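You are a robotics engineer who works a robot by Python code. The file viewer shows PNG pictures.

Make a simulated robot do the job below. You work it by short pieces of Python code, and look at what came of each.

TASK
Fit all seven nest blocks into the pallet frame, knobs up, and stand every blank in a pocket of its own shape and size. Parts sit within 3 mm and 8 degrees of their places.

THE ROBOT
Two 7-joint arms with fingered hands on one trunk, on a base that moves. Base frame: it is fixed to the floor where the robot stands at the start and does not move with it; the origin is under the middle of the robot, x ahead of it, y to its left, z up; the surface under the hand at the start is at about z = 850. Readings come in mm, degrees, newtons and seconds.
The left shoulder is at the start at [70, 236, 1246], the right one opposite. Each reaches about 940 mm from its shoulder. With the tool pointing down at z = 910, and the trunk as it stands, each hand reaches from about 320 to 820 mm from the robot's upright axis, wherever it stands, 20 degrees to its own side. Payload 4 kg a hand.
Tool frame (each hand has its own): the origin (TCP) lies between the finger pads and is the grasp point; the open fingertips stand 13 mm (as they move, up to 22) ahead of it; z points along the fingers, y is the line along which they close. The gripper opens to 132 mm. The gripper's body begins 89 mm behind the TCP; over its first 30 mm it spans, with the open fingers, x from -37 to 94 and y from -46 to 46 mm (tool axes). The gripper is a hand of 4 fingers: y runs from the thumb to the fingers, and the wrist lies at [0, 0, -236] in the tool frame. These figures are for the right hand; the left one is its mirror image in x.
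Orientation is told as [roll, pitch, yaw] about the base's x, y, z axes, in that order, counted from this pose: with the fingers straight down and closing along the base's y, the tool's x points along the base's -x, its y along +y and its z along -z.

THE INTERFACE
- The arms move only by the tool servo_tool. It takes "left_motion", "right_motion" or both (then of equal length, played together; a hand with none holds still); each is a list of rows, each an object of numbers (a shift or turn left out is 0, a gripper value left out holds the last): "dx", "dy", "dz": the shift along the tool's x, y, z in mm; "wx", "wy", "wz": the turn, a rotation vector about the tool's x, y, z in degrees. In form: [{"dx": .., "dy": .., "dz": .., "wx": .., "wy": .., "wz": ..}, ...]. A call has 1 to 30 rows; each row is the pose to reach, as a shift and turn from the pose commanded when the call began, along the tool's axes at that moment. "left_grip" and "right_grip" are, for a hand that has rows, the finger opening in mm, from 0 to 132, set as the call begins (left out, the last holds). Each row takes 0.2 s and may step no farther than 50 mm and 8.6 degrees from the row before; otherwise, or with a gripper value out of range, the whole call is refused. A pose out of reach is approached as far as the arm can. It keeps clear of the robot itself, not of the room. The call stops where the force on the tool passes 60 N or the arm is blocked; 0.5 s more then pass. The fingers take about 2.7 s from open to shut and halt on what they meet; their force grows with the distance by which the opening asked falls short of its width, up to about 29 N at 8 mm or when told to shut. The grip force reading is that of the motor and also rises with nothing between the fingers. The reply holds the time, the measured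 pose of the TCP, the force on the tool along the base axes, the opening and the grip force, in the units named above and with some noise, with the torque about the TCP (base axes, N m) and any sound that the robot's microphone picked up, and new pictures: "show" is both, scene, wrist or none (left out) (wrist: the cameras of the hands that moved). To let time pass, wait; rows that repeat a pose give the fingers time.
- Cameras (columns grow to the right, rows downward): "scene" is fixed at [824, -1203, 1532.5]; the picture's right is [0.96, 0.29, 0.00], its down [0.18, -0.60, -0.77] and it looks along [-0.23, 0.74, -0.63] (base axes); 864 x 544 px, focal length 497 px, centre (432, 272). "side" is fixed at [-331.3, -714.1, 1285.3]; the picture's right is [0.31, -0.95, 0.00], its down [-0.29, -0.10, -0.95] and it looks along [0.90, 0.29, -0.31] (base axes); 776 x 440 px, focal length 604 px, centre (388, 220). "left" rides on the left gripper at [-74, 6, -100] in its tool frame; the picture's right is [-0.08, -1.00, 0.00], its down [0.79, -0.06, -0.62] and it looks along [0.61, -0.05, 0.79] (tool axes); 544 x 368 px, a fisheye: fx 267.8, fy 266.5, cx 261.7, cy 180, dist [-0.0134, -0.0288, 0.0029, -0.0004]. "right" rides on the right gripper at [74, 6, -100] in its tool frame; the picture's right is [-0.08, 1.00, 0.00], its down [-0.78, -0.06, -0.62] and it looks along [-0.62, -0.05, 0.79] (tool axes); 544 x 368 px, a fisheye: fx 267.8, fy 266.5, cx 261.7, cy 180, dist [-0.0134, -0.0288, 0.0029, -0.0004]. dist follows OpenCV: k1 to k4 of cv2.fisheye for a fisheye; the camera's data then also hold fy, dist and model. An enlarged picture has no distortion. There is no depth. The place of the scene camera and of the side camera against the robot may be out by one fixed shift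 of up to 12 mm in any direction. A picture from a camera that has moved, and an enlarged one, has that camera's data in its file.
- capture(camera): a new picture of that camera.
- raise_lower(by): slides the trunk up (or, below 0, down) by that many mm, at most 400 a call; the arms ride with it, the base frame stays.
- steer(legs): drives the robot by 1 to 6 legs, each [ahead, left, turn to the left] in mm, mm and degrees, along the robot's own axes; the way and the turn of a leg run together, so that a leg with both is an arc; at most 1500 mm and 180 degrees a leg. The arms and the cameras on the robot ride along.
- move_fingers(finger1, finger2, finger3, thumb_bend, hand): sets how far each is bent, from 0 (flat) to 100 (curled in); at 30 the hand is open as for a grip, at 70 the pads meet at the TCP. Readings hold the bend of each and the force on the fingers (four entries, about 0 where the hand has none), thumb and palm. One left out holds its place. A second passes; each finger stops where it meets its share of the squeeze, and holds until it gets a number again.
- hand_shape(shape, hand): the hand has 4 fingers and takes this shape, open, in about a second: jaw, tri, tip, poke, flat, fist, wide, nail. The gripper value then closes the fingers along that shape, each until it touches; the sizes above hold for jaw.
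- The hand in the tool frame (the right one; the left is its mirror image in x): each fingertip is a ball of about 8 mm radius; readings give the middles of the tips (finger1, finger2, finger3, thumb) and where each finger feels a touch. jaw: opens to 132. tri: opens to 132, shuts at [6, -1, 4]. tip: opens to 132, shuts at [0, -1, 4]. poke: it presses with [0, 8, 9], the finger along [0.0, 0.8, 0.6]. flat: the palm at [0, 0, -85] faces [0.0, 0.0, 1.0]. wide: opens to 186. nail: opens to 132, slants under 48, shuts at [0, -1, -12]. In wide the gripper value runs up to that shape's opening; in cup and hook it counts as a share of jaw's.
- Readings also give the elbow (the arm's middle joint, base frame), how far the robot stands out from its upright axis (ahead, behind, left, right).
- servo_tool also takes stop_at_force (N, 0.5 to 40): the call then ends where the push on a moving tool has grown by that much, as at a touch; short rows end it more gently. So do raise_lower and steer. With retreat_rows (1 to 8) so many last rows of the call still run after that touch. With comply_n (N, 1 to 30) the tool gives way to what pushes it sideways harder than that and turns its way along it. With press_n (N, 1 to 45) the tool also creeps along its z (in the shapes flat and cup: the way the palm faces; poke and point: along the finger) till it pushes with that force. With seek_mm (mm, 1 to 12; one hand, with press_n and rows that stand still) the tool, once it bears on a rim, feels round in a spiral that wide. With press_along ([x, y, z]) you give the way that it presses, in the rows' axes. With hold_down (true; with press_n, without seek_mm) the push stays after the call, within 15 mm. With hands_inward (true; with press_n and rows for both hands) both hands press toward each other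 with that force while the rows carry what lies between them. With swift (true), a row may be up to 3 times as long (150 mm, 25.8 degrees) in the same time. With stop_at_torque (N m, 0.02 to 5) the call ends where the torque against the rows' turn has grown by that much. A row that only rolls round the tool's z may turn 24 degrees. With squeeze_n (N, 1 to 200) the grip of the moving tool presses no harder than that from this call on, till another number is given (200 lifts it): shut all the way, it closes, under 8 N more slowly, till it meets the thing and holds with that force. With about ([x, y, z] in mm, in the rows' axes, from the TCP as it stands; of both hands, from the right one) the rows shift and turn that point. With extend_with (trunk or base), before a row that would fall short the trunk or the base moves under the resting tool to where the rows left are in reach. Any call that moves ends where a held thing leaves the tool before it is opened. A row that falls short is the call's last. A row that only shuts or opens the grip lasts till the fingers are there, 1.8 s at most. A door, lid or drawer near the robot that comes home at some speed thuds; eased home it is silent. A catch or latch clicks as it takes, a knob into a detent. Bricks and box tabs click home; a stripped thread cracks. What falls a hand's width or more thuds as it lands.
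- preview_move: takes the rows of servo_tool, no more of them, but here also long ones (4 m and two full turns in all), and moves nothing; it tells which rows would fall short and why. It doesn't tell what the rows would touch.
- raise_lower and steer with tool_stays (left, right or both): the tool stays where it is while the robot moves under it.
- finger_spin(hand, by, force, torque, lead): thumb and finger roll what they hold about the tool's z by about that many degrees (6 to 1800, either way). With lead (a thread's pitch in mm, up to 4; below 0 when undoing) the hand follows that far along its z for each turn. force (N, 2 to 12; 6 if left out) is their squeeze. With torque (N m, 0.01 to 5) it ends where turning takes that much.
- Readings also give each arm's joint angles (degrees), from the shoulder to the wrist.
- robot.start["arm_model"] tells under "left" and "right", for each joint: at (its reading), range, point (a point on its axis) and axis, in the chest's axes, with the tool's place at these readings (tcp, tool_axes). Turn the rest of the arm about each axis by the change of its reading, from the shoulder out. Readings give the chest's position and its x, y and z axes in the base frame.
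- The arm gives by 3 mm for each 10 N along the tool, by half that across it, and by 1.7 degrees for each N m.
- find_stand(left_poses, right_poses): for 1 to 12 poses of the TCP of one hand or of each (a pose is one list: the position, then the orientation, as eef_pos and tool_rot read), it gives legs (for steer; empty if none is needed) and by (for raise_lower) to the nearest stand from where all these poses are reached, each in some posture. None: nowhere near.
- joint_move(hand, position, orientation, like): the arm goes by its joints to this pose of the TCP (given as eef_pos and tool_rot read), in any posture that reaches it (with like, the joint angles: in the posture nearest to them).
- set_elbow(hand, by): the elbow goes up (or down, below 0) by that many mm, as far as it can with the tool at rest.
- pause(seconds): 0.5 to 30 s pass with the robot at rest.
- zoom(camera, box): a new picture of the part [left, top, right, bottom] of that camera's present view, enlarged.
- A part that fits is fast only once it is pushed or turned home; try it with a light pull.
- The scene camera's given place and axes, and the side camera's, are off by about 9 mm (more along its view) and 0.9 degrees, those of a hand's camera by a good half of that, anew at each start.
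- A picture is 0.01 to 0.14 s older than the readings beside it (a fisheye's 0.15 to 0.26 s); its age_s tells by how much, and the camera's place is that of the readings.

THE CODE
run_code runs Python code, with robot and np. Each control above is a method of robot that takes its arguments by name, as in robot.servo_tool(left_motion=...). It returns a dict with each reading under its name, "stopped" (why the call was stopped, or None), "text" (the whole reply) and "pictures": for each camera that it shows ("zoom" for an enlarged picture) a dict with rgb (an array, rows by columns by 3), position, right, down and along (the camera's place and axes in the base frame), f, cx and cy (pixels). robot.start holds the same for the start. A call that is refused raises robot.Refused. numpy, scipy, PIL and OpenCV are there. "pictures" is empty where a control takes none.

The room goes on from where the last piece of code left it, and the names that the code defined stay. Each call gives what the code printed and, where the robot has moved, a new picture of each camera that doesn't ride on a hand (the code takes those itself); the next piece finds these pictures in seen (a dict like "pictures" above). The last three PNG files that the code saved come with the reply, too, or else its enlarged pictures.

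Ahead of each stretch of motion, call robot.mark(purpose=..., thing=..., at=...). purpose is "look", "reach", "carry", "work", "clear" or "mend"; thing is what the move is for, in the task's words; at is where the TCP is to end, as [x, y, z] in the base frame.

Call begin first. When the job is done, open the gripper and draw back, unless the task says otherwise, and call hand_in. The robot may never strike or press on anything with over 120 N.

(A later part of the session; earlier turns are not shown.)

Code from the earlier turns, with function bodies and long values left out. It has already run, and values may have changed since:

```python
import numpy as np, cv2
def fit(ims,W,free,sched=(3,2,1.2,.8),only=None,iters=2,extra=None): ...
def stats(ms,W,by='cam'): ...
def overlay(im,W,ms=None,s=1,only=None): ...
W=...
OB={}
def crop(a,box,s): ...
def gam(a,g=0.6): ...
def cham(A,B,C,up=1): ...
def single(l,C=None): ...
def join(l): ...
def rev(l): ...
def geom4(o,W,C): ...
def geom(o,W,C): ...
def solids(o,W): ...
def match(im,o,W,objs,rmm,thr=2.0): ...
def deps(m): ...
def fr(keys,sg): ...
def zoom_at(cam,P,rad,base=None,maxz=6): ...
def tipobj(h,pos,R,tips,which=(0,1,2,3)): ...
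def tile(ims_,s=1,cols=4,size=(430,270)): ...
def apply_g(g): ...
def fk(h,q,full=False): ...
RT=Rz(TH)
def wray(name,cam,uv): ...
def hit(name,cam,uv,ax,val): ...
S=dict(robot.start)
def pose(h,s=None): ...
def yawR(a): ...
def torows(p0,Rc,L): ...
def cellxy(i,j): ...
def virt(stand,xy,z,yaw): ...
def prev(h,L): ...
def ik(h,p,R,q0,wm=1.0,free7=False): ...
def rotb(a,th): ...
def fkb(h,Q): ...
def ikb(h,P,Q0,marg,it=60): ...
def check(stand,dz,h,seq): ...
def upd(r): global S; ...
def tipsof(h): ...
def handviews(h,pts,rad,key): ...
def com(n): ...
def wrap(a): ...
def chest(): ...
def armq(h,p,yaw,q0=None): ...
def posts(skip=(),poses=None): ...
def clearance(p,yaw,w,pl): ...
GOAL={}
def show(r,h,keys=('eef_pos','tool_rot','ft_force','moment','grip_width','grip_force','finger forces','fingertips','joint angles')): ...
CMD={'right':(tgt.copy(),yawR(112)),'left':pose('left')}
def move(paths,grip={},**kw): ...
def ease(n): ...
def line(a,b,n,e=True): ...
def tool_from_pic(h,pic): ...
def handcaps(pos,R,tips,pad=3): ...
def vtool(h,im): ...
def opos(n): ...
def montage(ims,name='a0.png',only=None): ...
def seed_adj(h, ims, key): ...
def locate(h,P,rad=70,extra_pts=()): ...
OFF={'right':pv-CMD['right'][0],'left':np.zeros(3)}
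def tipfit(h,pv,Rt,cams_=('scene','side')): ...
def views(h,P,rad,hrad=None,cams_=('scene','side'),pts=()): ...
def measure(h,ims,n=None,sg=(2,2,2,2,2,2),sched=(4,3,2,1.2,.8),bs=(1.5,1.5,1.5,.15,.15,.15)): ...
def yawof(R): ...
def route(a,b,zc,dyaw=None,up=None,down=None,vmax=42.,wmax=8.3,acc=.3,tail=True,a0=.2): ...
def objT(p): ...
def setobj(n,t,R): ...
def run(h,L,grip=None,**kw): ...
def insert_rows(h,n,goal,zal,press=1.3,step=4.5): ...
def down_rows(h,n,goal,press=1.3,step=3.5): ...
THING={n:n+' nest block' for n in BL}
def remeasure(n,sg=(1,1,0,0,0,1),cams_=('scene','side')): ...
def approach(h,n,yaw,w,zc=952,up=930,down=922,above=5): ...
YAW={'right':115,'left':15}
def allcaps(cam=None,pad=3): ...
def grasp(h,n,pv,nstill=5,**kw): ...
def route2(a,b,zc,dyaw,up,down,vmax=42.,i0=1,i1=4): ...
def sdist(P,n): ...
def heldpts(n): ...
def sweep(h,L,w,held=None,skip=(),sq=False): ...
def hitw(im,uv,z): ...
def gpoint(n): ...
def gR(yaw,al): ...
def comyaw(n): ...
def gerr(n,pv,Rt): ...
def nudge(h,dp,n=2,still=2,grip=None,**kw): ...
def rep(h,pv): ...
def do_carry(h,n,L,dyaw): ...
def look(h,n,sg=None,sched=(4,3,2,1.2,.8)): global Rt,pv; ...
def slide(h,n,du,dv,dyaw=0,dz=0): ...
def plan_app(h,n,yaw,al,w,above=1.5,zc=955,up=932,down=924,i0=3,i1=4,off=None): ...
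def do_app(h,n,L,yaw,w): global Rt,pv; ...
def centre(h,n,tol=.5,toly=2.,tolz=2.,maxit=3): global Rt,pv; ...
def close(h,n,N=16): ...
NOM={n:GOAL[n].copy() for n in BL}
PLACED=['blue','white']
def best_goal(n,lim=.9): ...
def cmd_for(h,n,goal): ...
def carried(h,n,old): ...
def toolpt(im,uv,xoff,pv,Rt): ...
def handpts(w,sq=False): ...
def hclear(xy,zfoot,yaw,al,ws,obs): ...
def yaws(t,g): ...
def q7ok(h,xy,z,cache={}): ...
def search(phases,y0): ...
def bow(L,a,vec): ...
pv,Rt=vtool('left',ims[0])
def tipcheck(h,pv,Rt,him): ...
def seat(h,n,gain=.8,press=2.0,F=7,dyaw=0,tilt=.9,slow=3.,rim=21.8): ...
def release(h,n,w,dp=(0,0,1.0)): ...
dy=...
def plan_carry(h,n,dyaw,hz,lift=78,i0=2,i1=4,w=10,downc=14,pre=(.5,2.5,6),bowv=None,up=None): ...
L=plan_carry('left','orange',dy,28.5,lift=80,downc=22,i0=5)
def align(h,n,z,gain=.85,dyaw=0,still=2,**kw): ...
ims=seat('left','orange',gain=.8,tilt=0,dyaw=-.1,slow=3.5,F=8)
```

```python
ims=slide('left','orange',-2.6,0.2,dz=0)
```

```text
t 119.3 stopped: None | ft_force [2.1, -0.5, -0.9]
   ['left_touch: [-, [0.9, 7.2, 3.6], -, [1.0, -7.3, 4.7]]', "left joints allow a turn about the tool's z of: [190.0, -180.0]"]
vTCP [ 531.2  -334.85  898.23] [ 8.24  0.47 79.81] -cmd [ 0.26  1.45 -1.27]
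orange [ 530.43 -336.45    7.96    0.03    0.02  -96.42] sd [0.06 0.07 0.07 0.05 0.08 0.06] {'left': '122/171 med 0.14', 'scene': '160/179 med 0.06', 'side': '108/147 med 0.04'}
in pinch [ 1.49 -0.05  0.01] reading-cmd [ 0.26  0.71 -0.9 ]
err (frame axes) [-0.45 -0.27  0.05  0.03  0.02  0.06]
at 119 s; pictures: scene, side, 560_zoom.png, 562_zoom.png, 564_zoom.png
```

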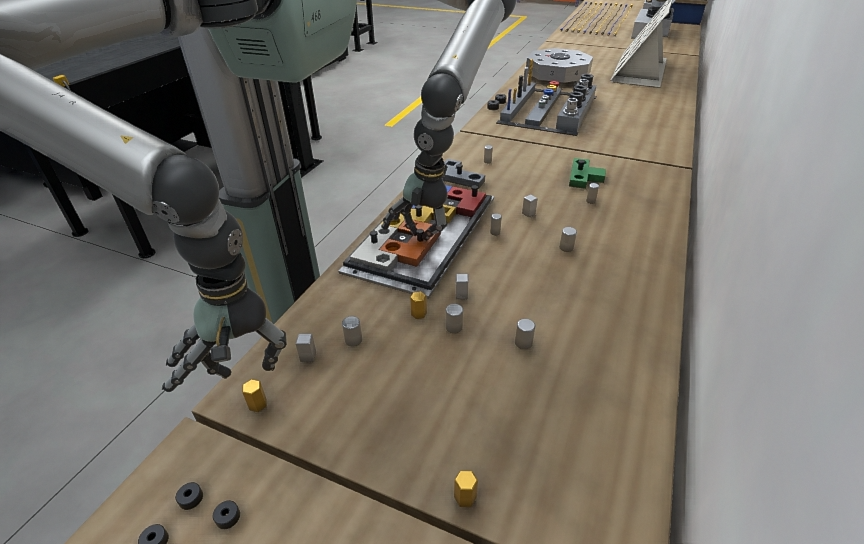

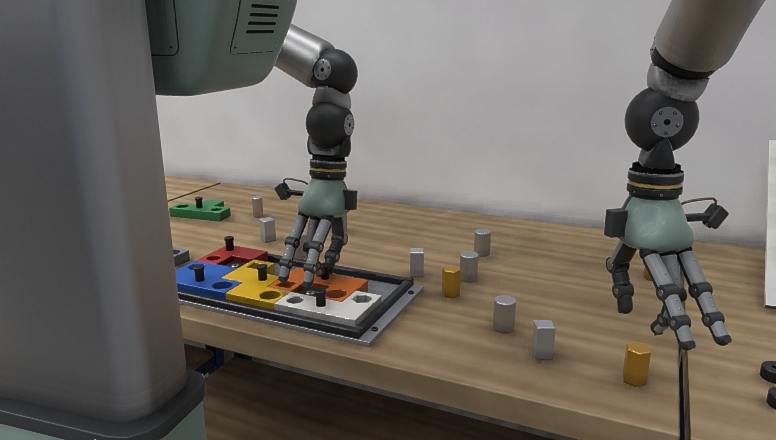

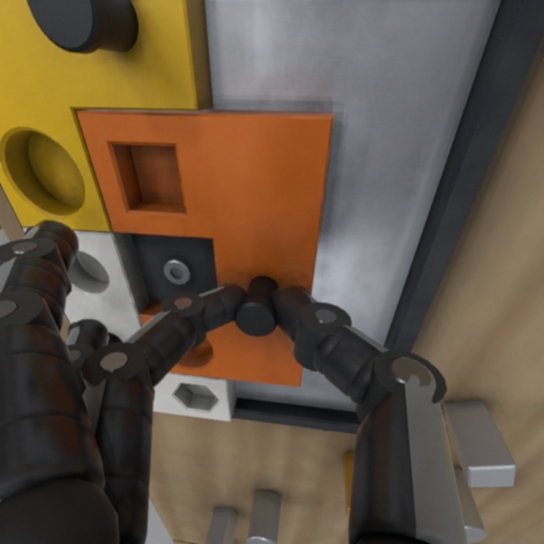

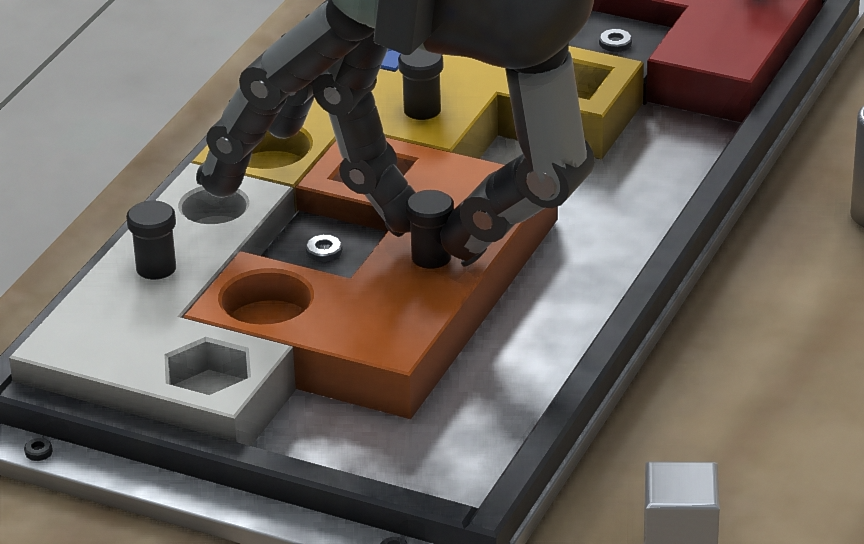

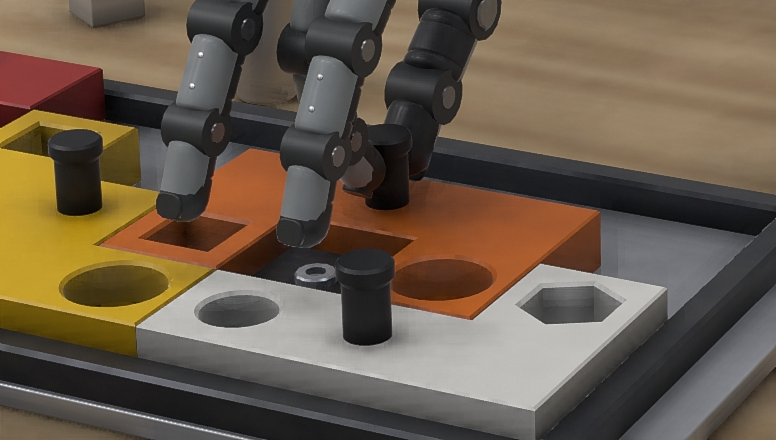

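```python
r=release('left','orange',30,(0.5,0,.8));PLACED.append('orange');W['p_orange'][2:5]=[W['frm'][3],0,0]
OFFL=np.array([.4,1.7,-.6]);YAW['left']=yawof(CMD['left'][1])
yaw=comyaw('green')+360;print(yaw,YAW);L=plan_app('left','green',yaw,6,30,above=1.5,i0=3,i1=3)
```

```text
t 121.6 stopped: None | ft_force [-0.4, -1.2, -0.1] | grip_width 32.0 | finger forces [0.0, 0.1, 0.0, 0.1, 0.1, 0.0]
   ["left joints allow a turn about the tool's z of: [190.0, -180.0]"]
266.9854596841392 {'right': 122.3, 'left': np.float64(79.70000000000002)}
rows 30 turn 187 [(5.3, 'green', 'hand', 28), (5.4, 'orange', 'hand', 0), (20.5, 'frame', 'hand', 0), (25.7, 'white', 'hand', 0)] every row is in reach
at 122 s; pictures: scene, side
```

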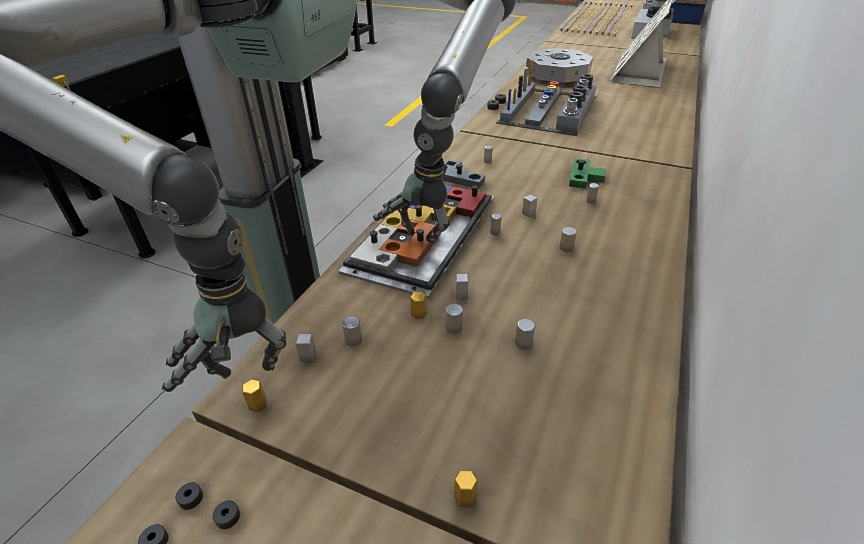

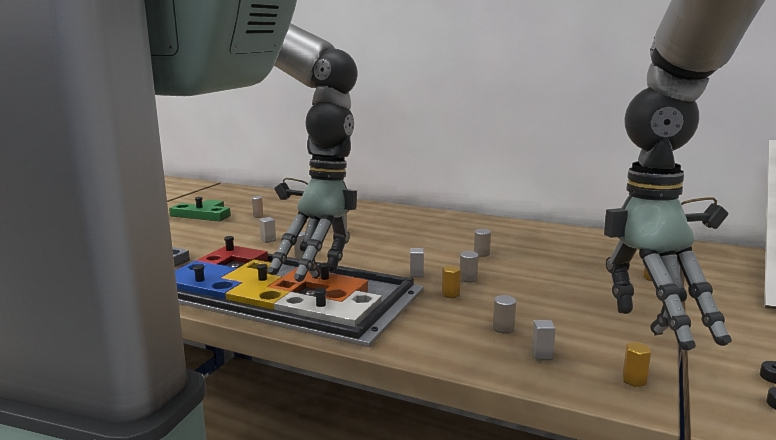

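```python
print('back edge',hitw(dict(pic=robot.start['pictures']['scene'],cam='scene'),(691,170),849.3))
ims=do_app('left','green',L,yaw,None)
for n in PLACED:l=remeasure(n);print('  frame axes',(RT.T@np.r_[(W['p_'+n]-NOM[n])[:2],0])[:2],wrap(W['p_'+n][5]-NOM[n][5]))
montage(ims+l[:1])
```

```text
back edge [1153.91  249.77  849.3 ]
t 127.8 stopped: None | eef_pos [846.9, 125.5, 890.4] | ft_force [0.7, 0.5, 0.7] | grip_width 32.2 | joint angles [71.8, 37.8, -94.8, 50.3, -62.6, -1.8, 99.7]
   ["left joints allow a turn about the tool's z of: [300.0, -340.0]"]
visual TCP [847.78 125.19 890.29] [  5.81  -0.18 -92.91] minus cmd [-1.01  2.59 -2.1 ] {'left': '185/247 med 0.11'}
in pinch [-0.8   1.46  0.15]
blue now [ 460.19 -142.78    7.91    0.      0.     -6.29] vs goal [-0.04 -0.13  0.    0.    0.    0.2 ] {'scene': '192/217 med 0.07', 'side': '70/98 med 0.07'}
  frame axes [-0.02 -0.13] 0.1963409065643873
white now [ 433.86 -371.76    7.91    0.      0.    173.53] vs goal [-0.39 -0.57  0.    0.    0.    0.01] {'scene': '208/238 med 0.04', 'side': '149/206 med 0.06'}
  frame axes [-0.32 -0.61] 0.012168256208866524
yellow now [ 495.05 -239.89    7.91    0.      0.    173.74] vs goal [-0.52 -0.07  0.    0.    0.    0.22] {'scene': '240/259 med 0.05', 'side': '163/206 med 0.06'}
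  frame axes [-0.41 -0.68] 0.22370779746495373
red now [ 601.98 -111.75    7.91    0.      0.    173.46] vs goal [-0.68  0.66  0.    0.    0.   -0.06] {'scene': '159/173 med 0.07', 'side': '112/144 med 0.06'}
  frame axes [-0.65  0.73] -0.055996827234480406
orange now [ 530.43 -336.45    7.91    0.      0.    -96.46] vs goal [  -0.48   -0.22    0.      0.      0.   -359.98] {'scene': '266/274 med 0.06', 'side': '158/207 med 0.09'}
  frame axes [-0.35 -0.63] 0.02160088278526473
at 128 s; pictures: scene, side, a0.png
```

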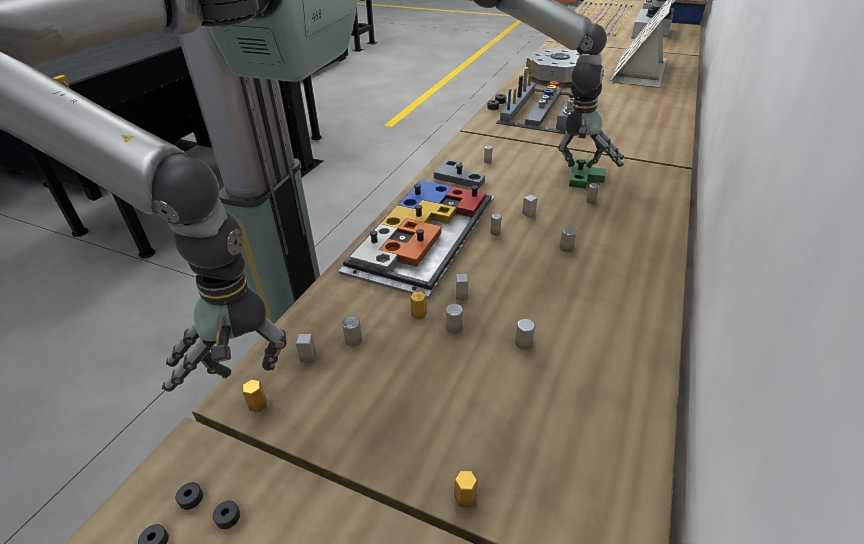

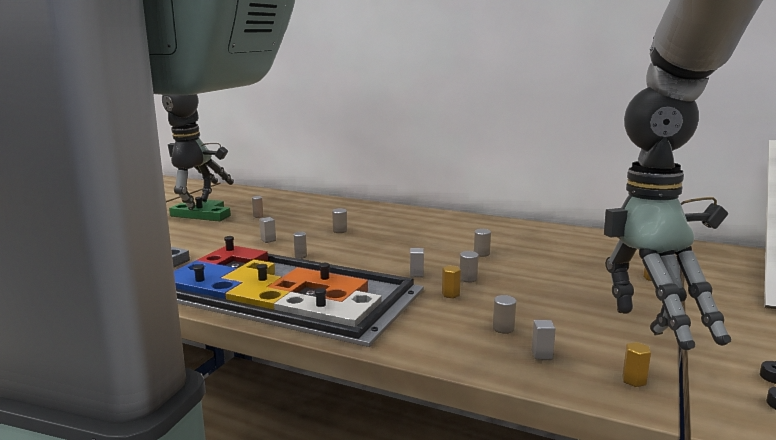

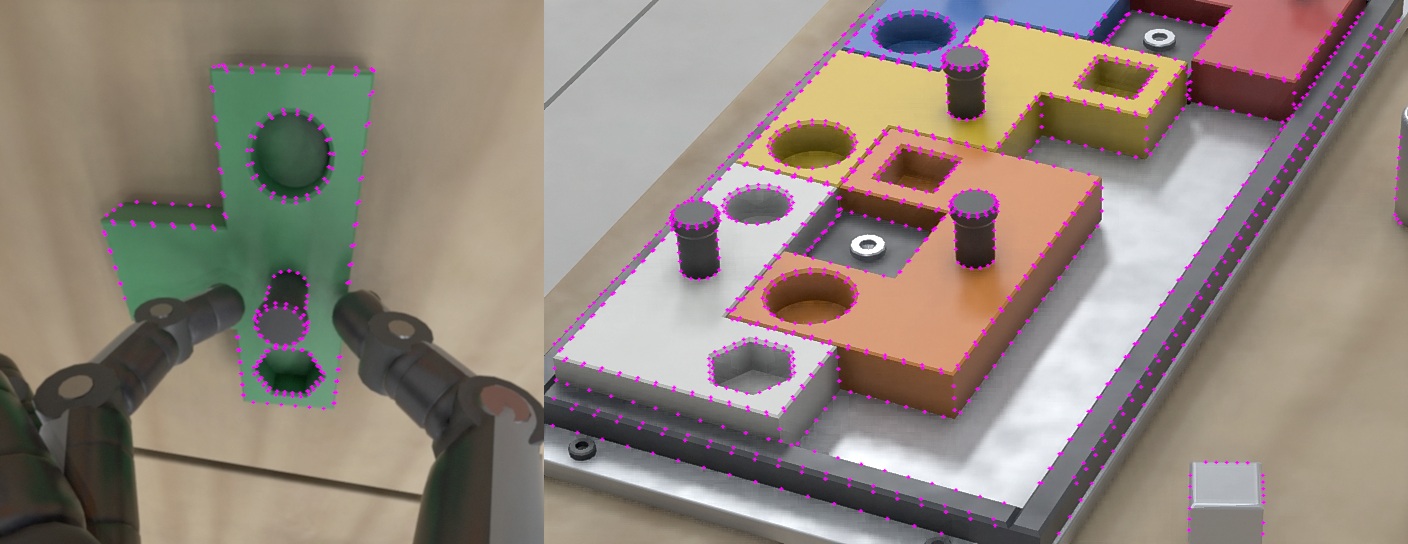

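```python
if centre('left','green',tol=.5,tolz=1.5,toly=1.8):
    ims=close('left','green',14);montage(ims)
    best_goal('green');dy=(GOAL['green'][5]-W['p_green'][5])%360-360;L=plan_carry('left','green',dy,28.5,lift=80,downc=22,i0=2,pre=(1.5,5),i1=3)
```

```text
visual TCP [848.34 123.39 890.74] [  5.82  -0.19 -92.98] minus cmd [-1.45  1.44 -1.62] {'left': '180/244 med 0.10'}
in pinch [0.97 0.77 0.54]
visual TCP [849.16 124.76 890.05] [  5.85  -0.19 -92.96] minus cmd [-1.24  2.11 -1.94] {'left': '183/244 med 0.11'}
in pinch [-0.44  0.08 -0.23]
t 131.1 stopped: None | ft_force [-0.6, -0.3, -0.5] | grip_width 12.2 | grip_force 14.2 | finger forces [0.0, 11.9, 0.1, 0.0, 11.6, 0.1] | fingertips [[-22.7, 92.3, -4.1], [-0.3, 13.3, 5.4], [23.5, 90.7, -2.7], [-0.2, -15.9, 3.1]]
   ['left_touch: [-, [0.0, 7.4, 4.2], -, [-1.0, -7.8, 3.7]]', "left joints allow a turn about the tool's z of: [300.0, -340.0]"]
vTCP [849.25 124.97 889.63] [  5.82  -0.15 -93.  ] -cmd [-1.15  2.32 -2.37]
green [849.2  124.48  -0.02   0.07   0.01   0.63] sd [0.09 0.13 0.08 0.08 0.1  0.09] {'left': '159/225 med 0.15', 'scene': '122/181 med 0.11', 'side': '93/126 med 0.08'}
in pinch [-0.72 -0.28 -0.67] reading-cmd [-1.5   1.85 -1.69]
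err (frame axes) [ 218.28  401.38   -7.93    0.07    0.01 -172.88]
green goal offset 0.0 -0.45 min gap 0.52
rows 29 turn -187 [(6.7, 'orange', 'held', 27), (7.6, 'yellow', 'held', 27), (9.2, 'red', 'held', 27), (16.7, 'frame', 'held', 27)] every row is in reach
at 131 s; pictures: scene, side, a0.png
```

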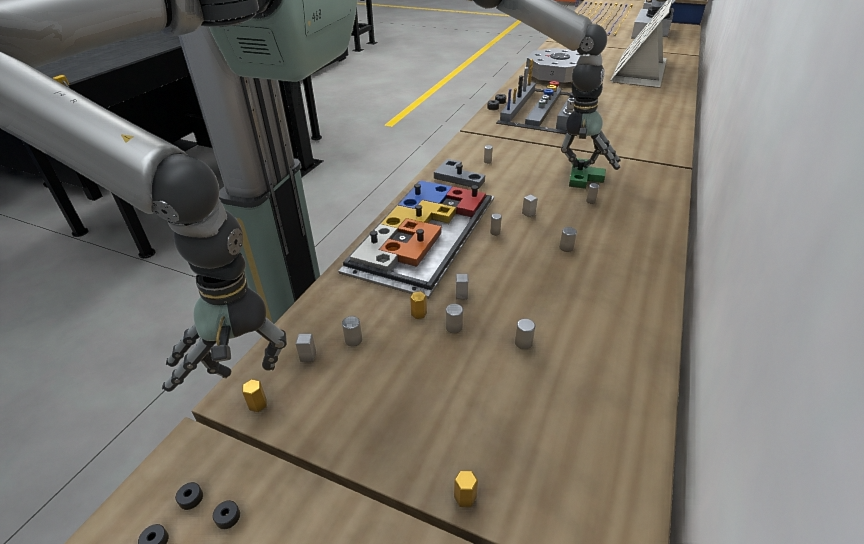

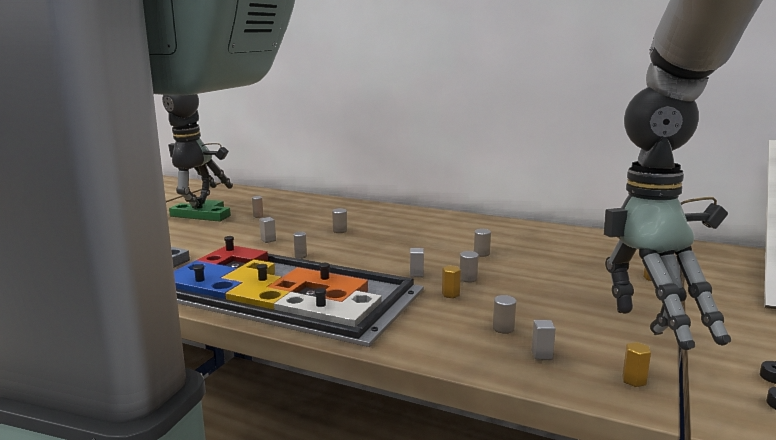

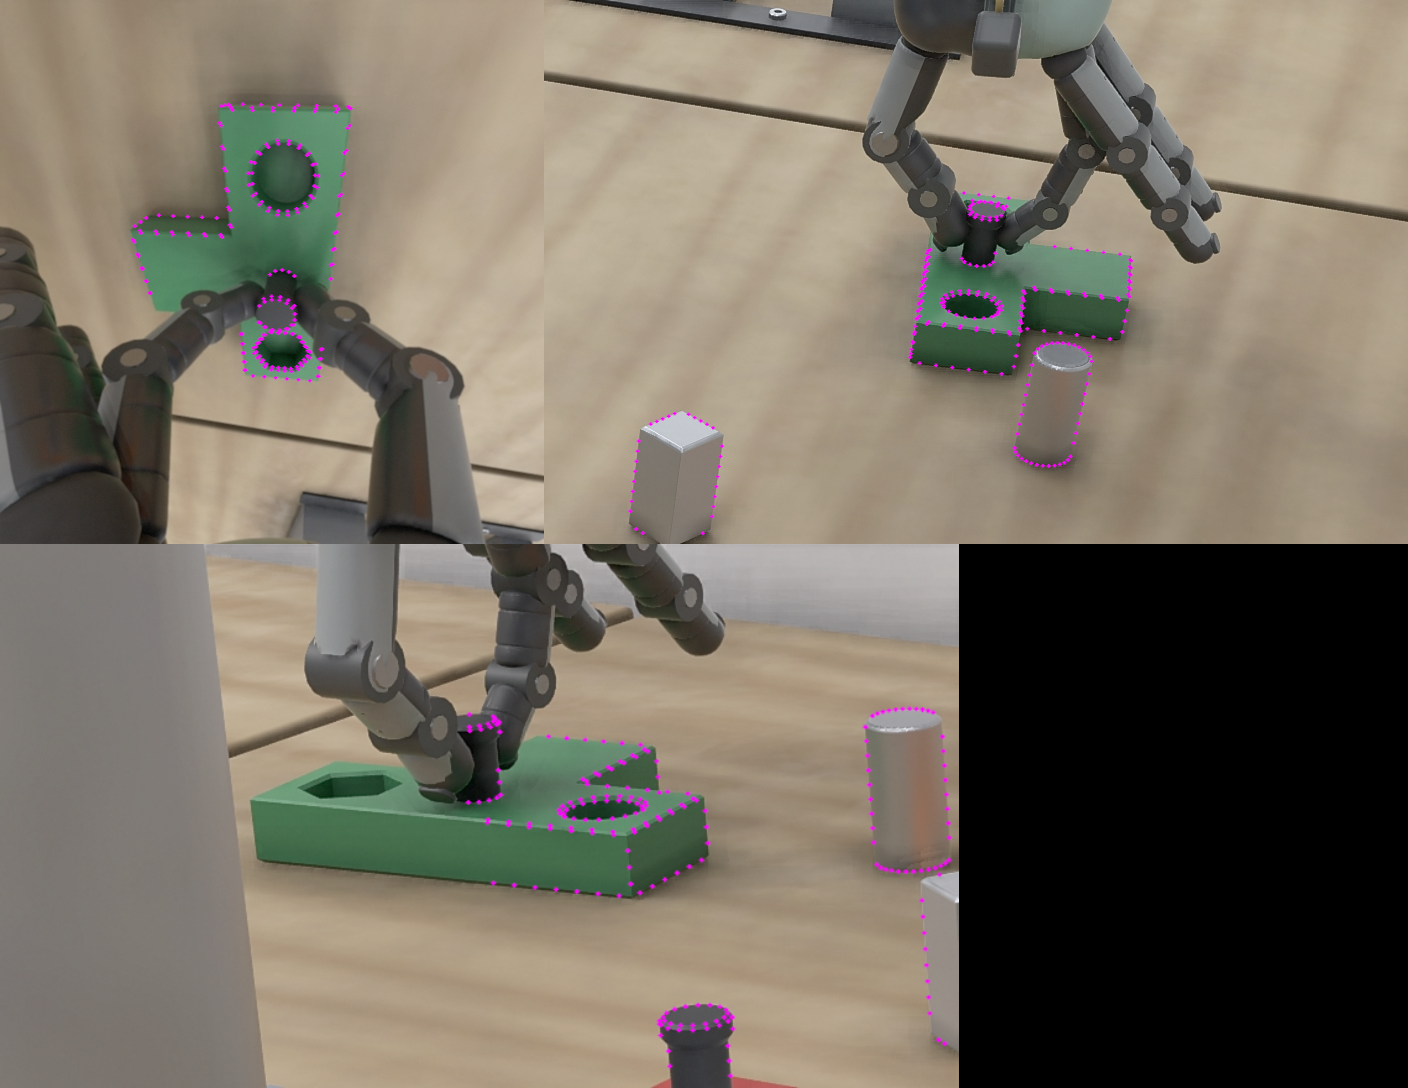

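```python
OFFF={'left':np.array([.75,1.,-.2]),'right':np.array([.7,1.3,-2.2])}
def plan_carry(h,n,dyaw,hz,lift=78,i0=2,i1=4,w=10,downc=14,pre=(.5,2.5,6),bowv=None,up=None):
    hov=GOAL[n]+[0,0,hz,0,0,0];b=cmd_for(h,n,hov);b=(b[0]+OFF[h]-OFFF[h],b[1]);zc=CMD[h][0][2]+lift
    a=CMD[h];pre=[(a[0]+[0,0,z],a[1]) for z in pre]
    L=pre+route2(pre[-1] if pre else a,b,zc,dyaw,zc-18 if up is None else up,b[0][2]+downc,i0=max(0,i0-len(pre)),i1=i1,vmax=42 if bowv is None else 38)
    if bowv is not None:L=bow(L,a,bowv)
    print('rows',len(L),'turn',round(dyaw),sweep(h,L,w,n,sq=True),prev(h,L[:30]).split('\n')[0]);return L
def do_carry(h,n,L,dyaw,**kw):
    old=CMD[h];robot.mark(purpose='carry',thing=THING[n],at=[float(v) for v in cmd_for(h,n,GOAL[n])[0]])
    r=run(h,L,**kw);show(r,h,('eef_pos','tool_rot','ft_force','grip_width','finger forces','joint angles'))
    if r['stopped']:raise RuntimeError(r['stopped'])
    YAW[h]+=dyaw;carried(h,n,old);W['p_'+n][:3]+=OFFF[h]-OFF[h]
    return look(h,n)
GOAL['green'][:2]=NOM['green'][:2]+(RT@[0,-.55,0])[:2]
L=plan_carry('left','green',dy,28.5,lift=80,downc=22,i0=2,pre=(1.5,5),i1=4)
ims=do_carry('left','green',L,dy);montage(ims)
```

```text
rows 30 turn -187 [(4.6, 'orange', 'held', 28), (4.8, 'yellow', 'held', 28), (7.0, 'red', 'held', 28), (14.5, 'frame', 'held', 28)] every row is in reach
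t 137.3 stopped: None | eef_pos [583.9, -250.2, 925.1] | tool_rot [6.1, 0.0, 79.9] | ft_force [-0.7, 0.5, -3.5] | grip_width 11.7 | finger forces [0.0, 11.5, 0.1, 0.0, 11.1, 0.1] | joint angles [83.9, 9.8, -114.0, 102.2, -67.4, -5.1, -8.5]
   ['left_touch: [-, [-0.7, 8.3, 3.2], -, [-1.9, -6.7, 3.8]]', "left joints allow a turn about the tool's z of: [180.0, -180.0]"]
vTCP [ 584.31 -250.17  924.17] [ 6.05  0.07 80.02] -cmd [-1.72  1.56 -2.08]
green [ 584.67 -249.92   34.62   -0.31   -1.33  175.3 ] sd [0.06 0.06 0.06 0.06 0.09 0.06] {'left': '143/215 med 0.22', 'scene': '160/190 med 0.07', 'side': '123/162 med 0.06'}
in pinch [-0.56  0.29 -0.7 ] reading-cmd [-2.13  1.53 -1.15]
err (frame axes) [-2.23  0.03 26.71 -0.31 -1.33  1.78]
at 137 s; pictures: scene, side, a0.png
```

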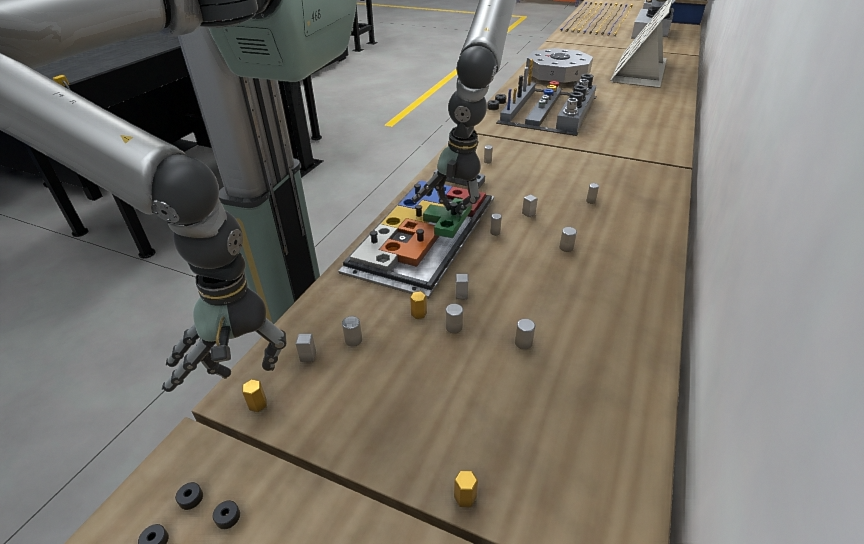

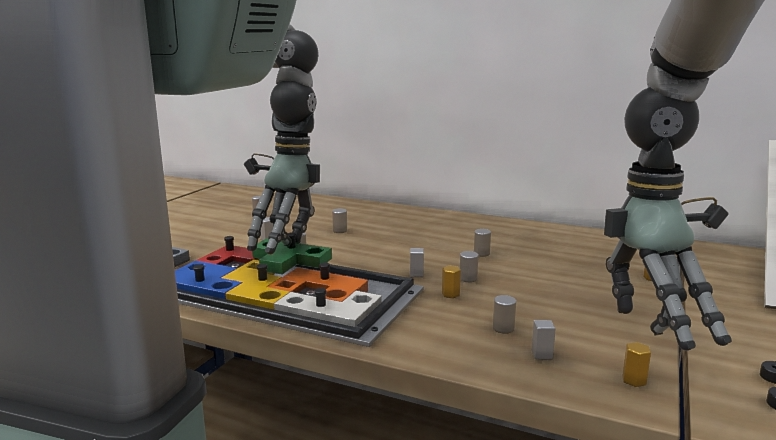

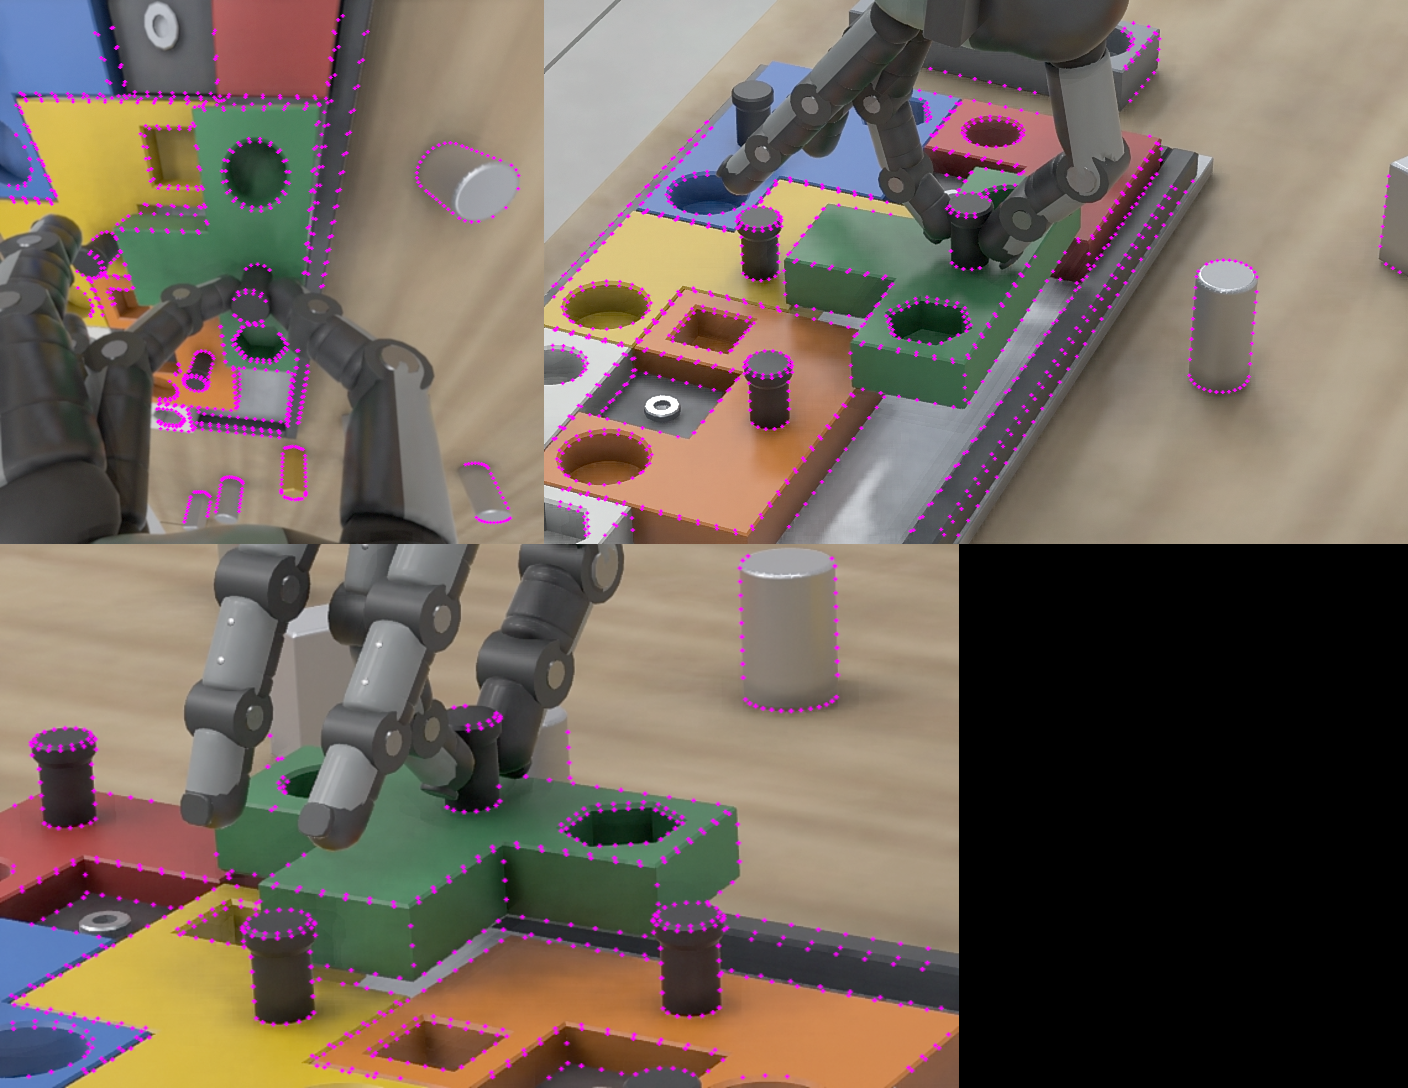

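```python
def plan_carry(h,n,dyaw,hz,lift=78,i0=2,i1=4,w=10,downc=14,pre=(.5,2.5,6),bowv=None,up=None):
    hov=GOAL[n]+[0,0,hz,0,0,0];b=cmd_for(h,n,hov);zc=CMD[h][0][2]+lift
    a=CMD[h];pre=[(a[0]+[0,0,z],a[1]) for z in pre]
    L=pre+route2(pre[-1] if pre else a,b,zc,dyaw,zc-18 if up is None else up,b[0][2]+downc,i0=max(0,i0-len(pre)),i1=i1,vmax=42 if bowv is None else 38)
    if bowv is not None:L=bow(L,a,bowv)
    print('rows',len(L),'turn',round(dyaw),sweep(h,L,w,n,sq=True),prev(h,L[:30]).split('\n')[0]);return L
def do_carry(h,n,L,dyaw,**kw):
    old=CMD[h];robot.mark(purpose='carry',thing=THING[n],at=[float(v) for v in cmd_for(h,n,GOAL[n])[0]])
    r=run(h,L,**kw);show(r,h,('eef_pos','tool_rot','ft_force','grip_width','finger forces','joint angles'))
    if r['stopped']:raise RuntimeError(r['stopped'])
    YAW[h]+=dyaw;carried(h,n,old)
    return look(h,n)
ims=align('left','green',24.5,dyaw=-.25)
def endclear(h,n,w):
    t0,Ra=objT(W['p_'+n]);t1,Rb=objT(GOAL[n]);Q=Rb@Ra.T;p=t1+Q@(pv-t0);R=Q@Rt;o=[]
    for H in(handpts(w[0],True),handpts(w[1])):
        A=p+H[:,:3]@R.T;o.append(sorted((round(float((sdist(A,m)-H[:,3]).min()),1),m) for m in OB if m!=n and np.linalg.norm(opos(m)[:2]-t1[:2])<220)[:2])
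    print('clearance at the end',o)
endclear('left','green',(10,30));print(S['left_fingertips'])
```

```text
t 138.6 stopped: None | ft_force [0.2, 0.6, -2.6] | finger forces [0.1, 11.5, 0.1, 0.1, 11.2, 0.0]
   ['left_touch: [-, [-0.6, 7.8, 3.4], -, [-1.8, -7.3, 3.7]]', "left joints allow a turn about the tool's z of: [170.0, -190.0]"]
vTCP [ 587.13 -250.9   922.4 ] [ 7.31  0.05 77.92] -cmd [-1.7   1.31 -1.64]
green [ 586.64 -250.54   32.77   -0.12   -0.08  173.4 ] sd [0.07 0.06 0.06 0.06 0.09 0.06] {'left': '148/215 med 0.20', 'scene': '165/189 med 0.06', 'side': '119/159 med 0.05'}
in pinch [-0.52  0.27 -0.62] reading-cmd [-2.63  1.51 -1.24]
err (frame axes) [-0.21 -0.36 24.86 -0.12 -0.08 -0.11]
clearance at the end [[(2.7, 'yellow'), (12.9, 'frame')], [(10.2, 'frame'), (11.9, 'yellow')]]
[[-22.8, 77.0, 5.0], [-0.3, 13.3, 5.4], [23.7, 87.0, 0.2], [0.4, -13.7, 2.7]]
at 139 s; pictures: scene, side, 621_zoom.png, 623_zoom.png, 625_zoom.png
```

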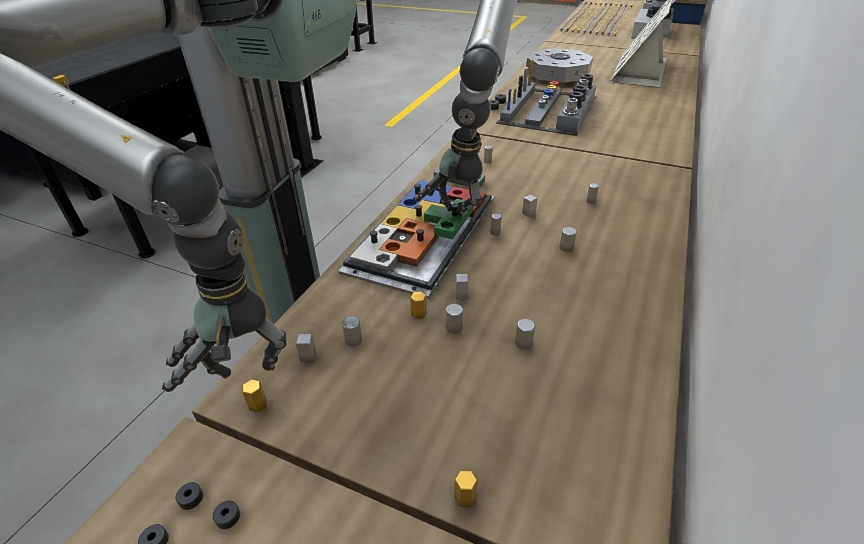

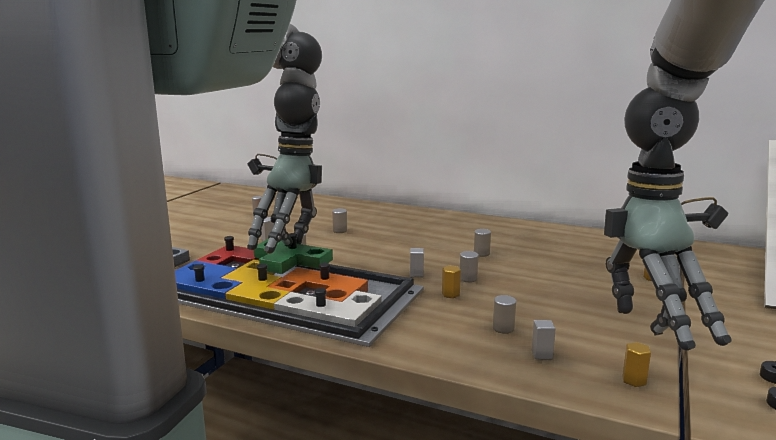

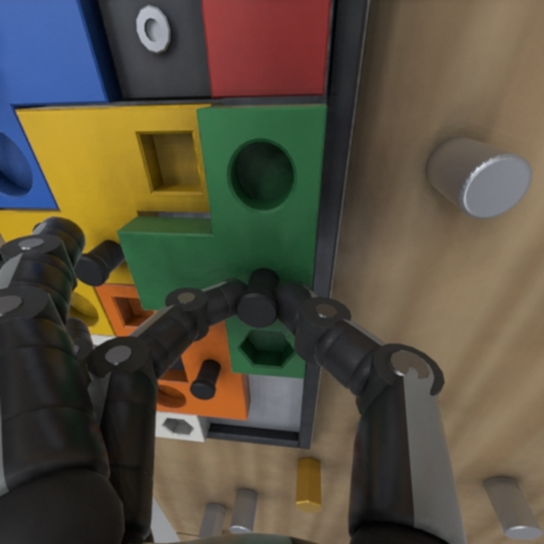

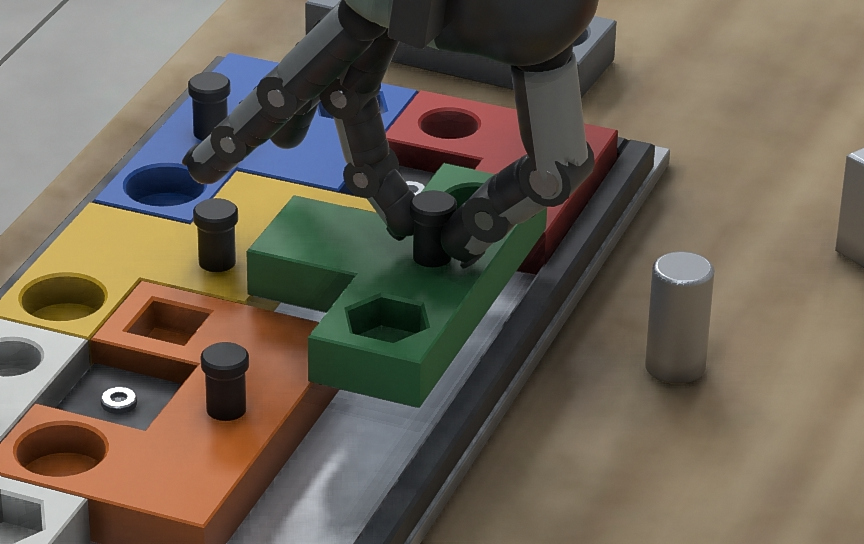

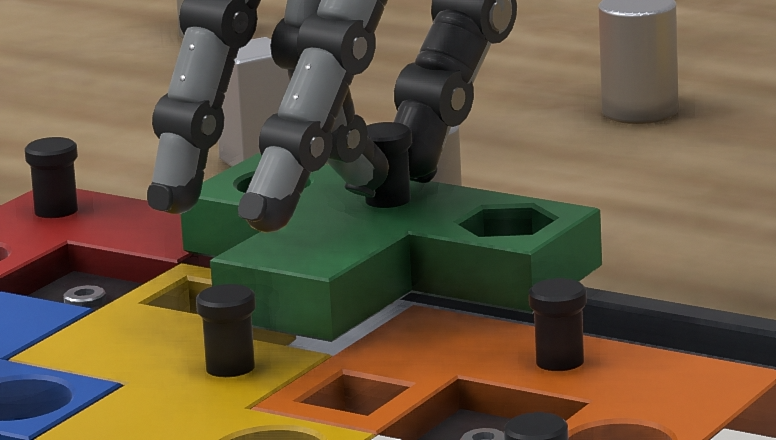

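```python
import inspect
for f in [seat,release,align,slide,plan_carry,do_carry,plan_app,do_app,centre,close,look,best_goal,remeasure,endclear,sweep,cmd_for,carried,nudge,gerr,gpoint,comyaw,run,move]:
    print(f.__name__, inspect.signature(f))
ims=seat('left','green',gain=.8,tilt=0,dyaw=-.1,slow=3.5,F=8)
montage(ims)
```

```text
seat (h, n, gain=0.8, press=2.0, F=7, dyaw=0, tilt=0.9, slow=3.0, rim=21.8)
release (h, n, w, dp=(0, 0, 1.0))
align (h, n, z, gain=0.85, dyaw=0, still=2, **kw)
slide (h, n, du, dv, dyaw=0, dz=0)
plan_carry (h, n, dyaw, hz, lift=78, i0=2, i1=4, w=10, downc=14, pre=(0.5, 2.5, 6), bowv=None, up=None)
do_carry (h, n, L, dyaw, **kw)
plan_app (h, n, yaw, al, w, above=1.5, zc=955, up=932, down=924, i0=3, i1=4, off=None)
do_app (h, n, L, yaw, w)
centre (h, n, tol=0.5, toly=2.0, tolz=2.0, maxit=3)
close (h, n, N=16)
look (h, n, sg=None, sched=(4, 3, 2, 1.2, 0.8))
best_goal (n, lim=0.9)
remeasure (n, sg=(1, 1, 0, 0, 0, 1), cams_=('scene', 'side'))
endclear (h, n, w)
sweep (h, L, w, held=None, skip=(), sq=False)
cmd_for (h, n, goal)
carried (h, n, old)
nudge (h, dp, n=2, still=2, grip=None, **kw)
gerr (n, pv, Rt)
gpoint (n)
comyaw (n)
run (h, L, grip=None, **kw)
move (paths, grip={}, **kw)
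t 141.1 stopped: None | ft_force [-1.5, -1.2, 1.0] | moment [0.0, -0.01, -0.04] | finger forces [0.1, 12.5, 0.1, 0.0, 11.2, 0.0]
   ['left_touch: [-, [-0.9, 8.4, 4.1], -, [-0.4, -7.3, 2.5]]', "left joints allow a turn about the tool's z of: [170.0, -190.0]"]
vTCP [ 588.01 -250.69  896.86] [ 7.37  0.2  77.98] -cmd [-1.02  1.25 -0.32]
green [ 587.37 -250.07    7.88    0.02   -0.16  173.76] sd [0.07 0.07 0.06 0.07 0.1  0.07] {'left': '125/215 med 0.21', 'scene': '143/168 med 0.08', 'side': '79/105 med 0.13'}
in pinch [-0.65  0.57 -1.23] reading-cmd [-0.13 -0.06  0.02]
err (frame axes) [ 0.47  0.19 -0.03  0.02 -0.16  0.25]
at 141 s; pictures: scene, side, a0.png
```

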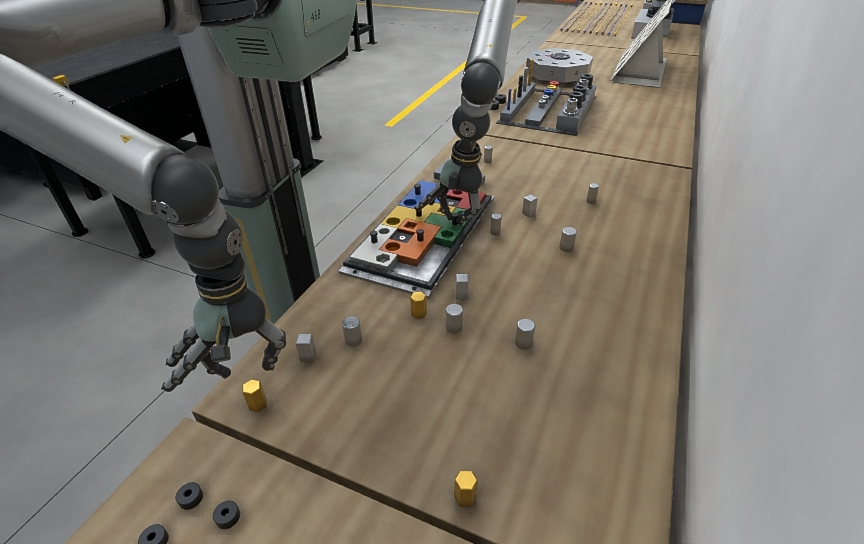

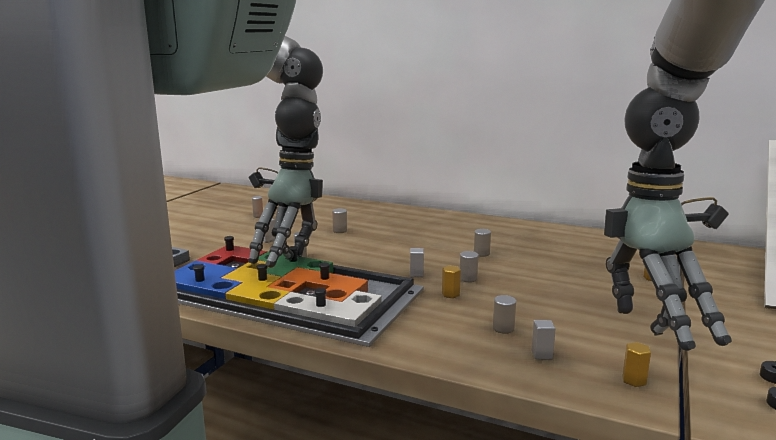

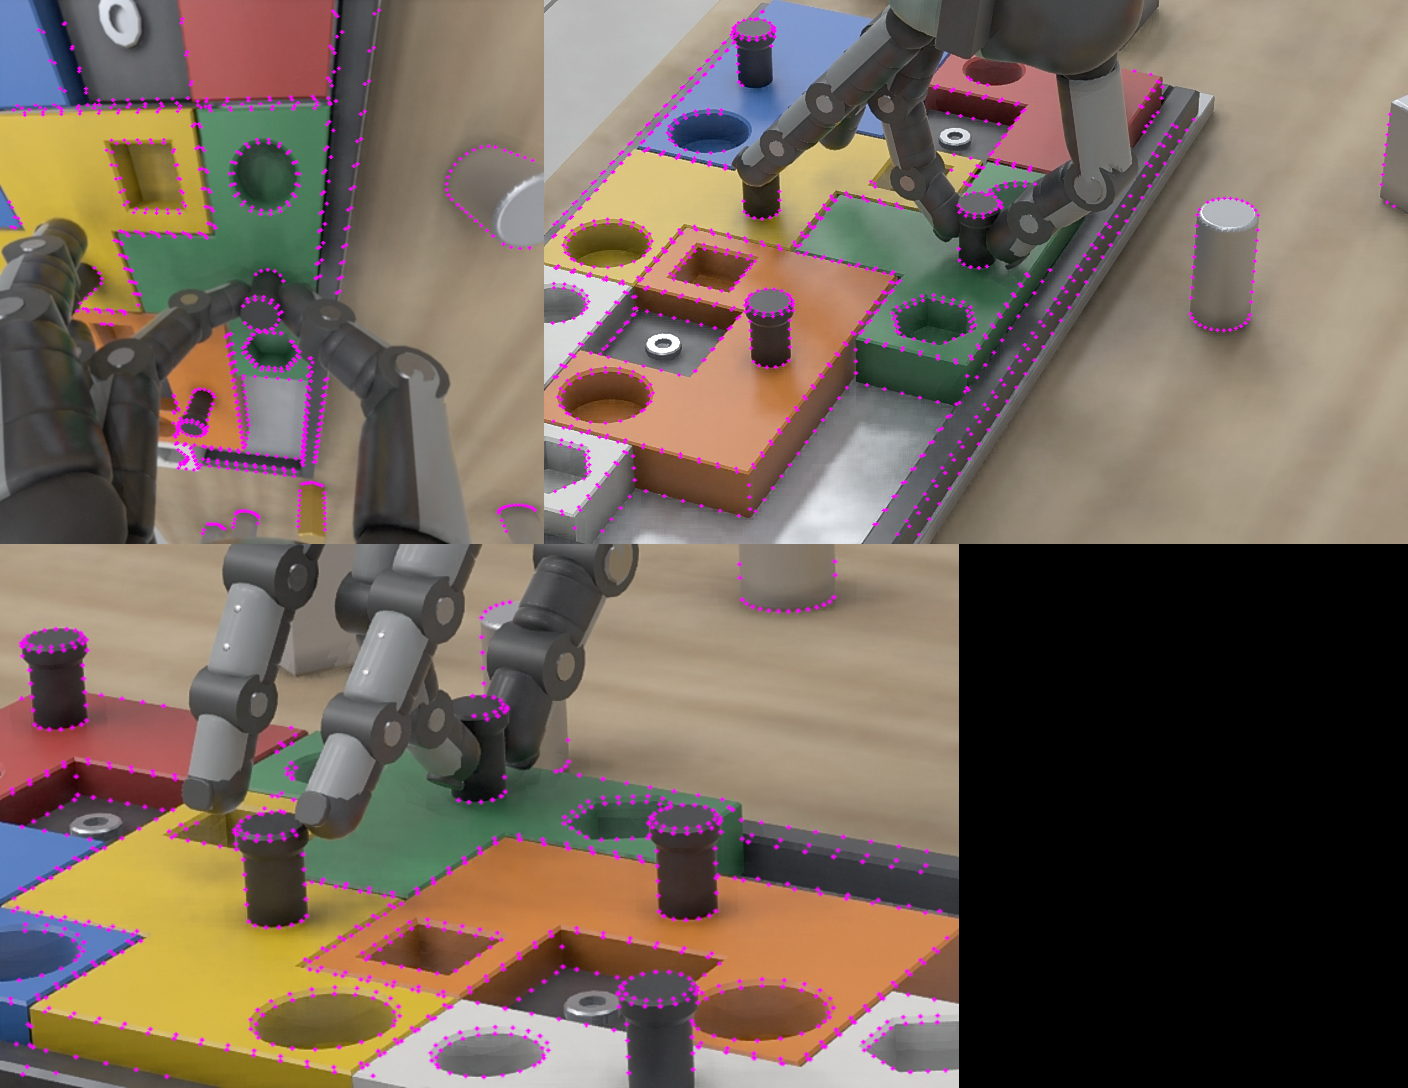

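```python
r=release('left','green',30)
PLACED.append('green'); W['p_green'][2:5]=[W['frm'][3],0,0]; YAW['left']=yawof(CMD['left'][1])
print(YAW, comyaw('gray'), W['p_gray'], gpoint('gray'))
print(best_goal('gray'))
print(GOAL['gray'], NOM['gray'])
L=plan_app('left','gray',comyaw('gray'),6,30)
print(type(L),len(L))
print(sweep('left',L,30))
print(prev('left',L))
```

```text
t 142.4 stopped: None | ft_force [0.3, -0.2, 0.3] | grip_width 34.4 | finger forces [0.0, 0.1, 0.1, 0.0, 0.0, 0.0]
   ["left joints allow a turn about the tool's z of: [170.0, -190.0]"]
{'right': 122.3, 'left': np.float64(77.84210712353267)} 43.38209030658746 [531.1    8.51   0.     0.     0.    -9.45] [531.1    8.51 886.1 ]
gray goal offset 0.0 -0.3 min gap 0.32
None
[ 571.33 -387.07    7.91    0.      0.     83.51] [ 571.36 -386.77    7.91    0.      0.     83.51]
rows 15 turn -34 [(3.6, 'gray', 'hand', 13), (4.2, 'green', 'hand', 0), (12.7, 'frame', 'hand', 0), (13.9, 'yellow', 'hand', 0)] every row is in reach
<class 'list'> 15
[(3.6, 'gray', 'hand', 13), (4.2, 'green', 'hand', 0), (12.7, 'frame', 'hand', 0), (13.9, 'yellow', 'hand', 0)]
every row is in reach
left fingertips at the last pose, as now bent (base frame): [[483.0, 91.0, 909.0], [516.0, 22.0, 889.0], [449.0, 59.0, 910.0], [550.0, -14.0, 886.0]]
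at 142 s; pictures: scene, side
```

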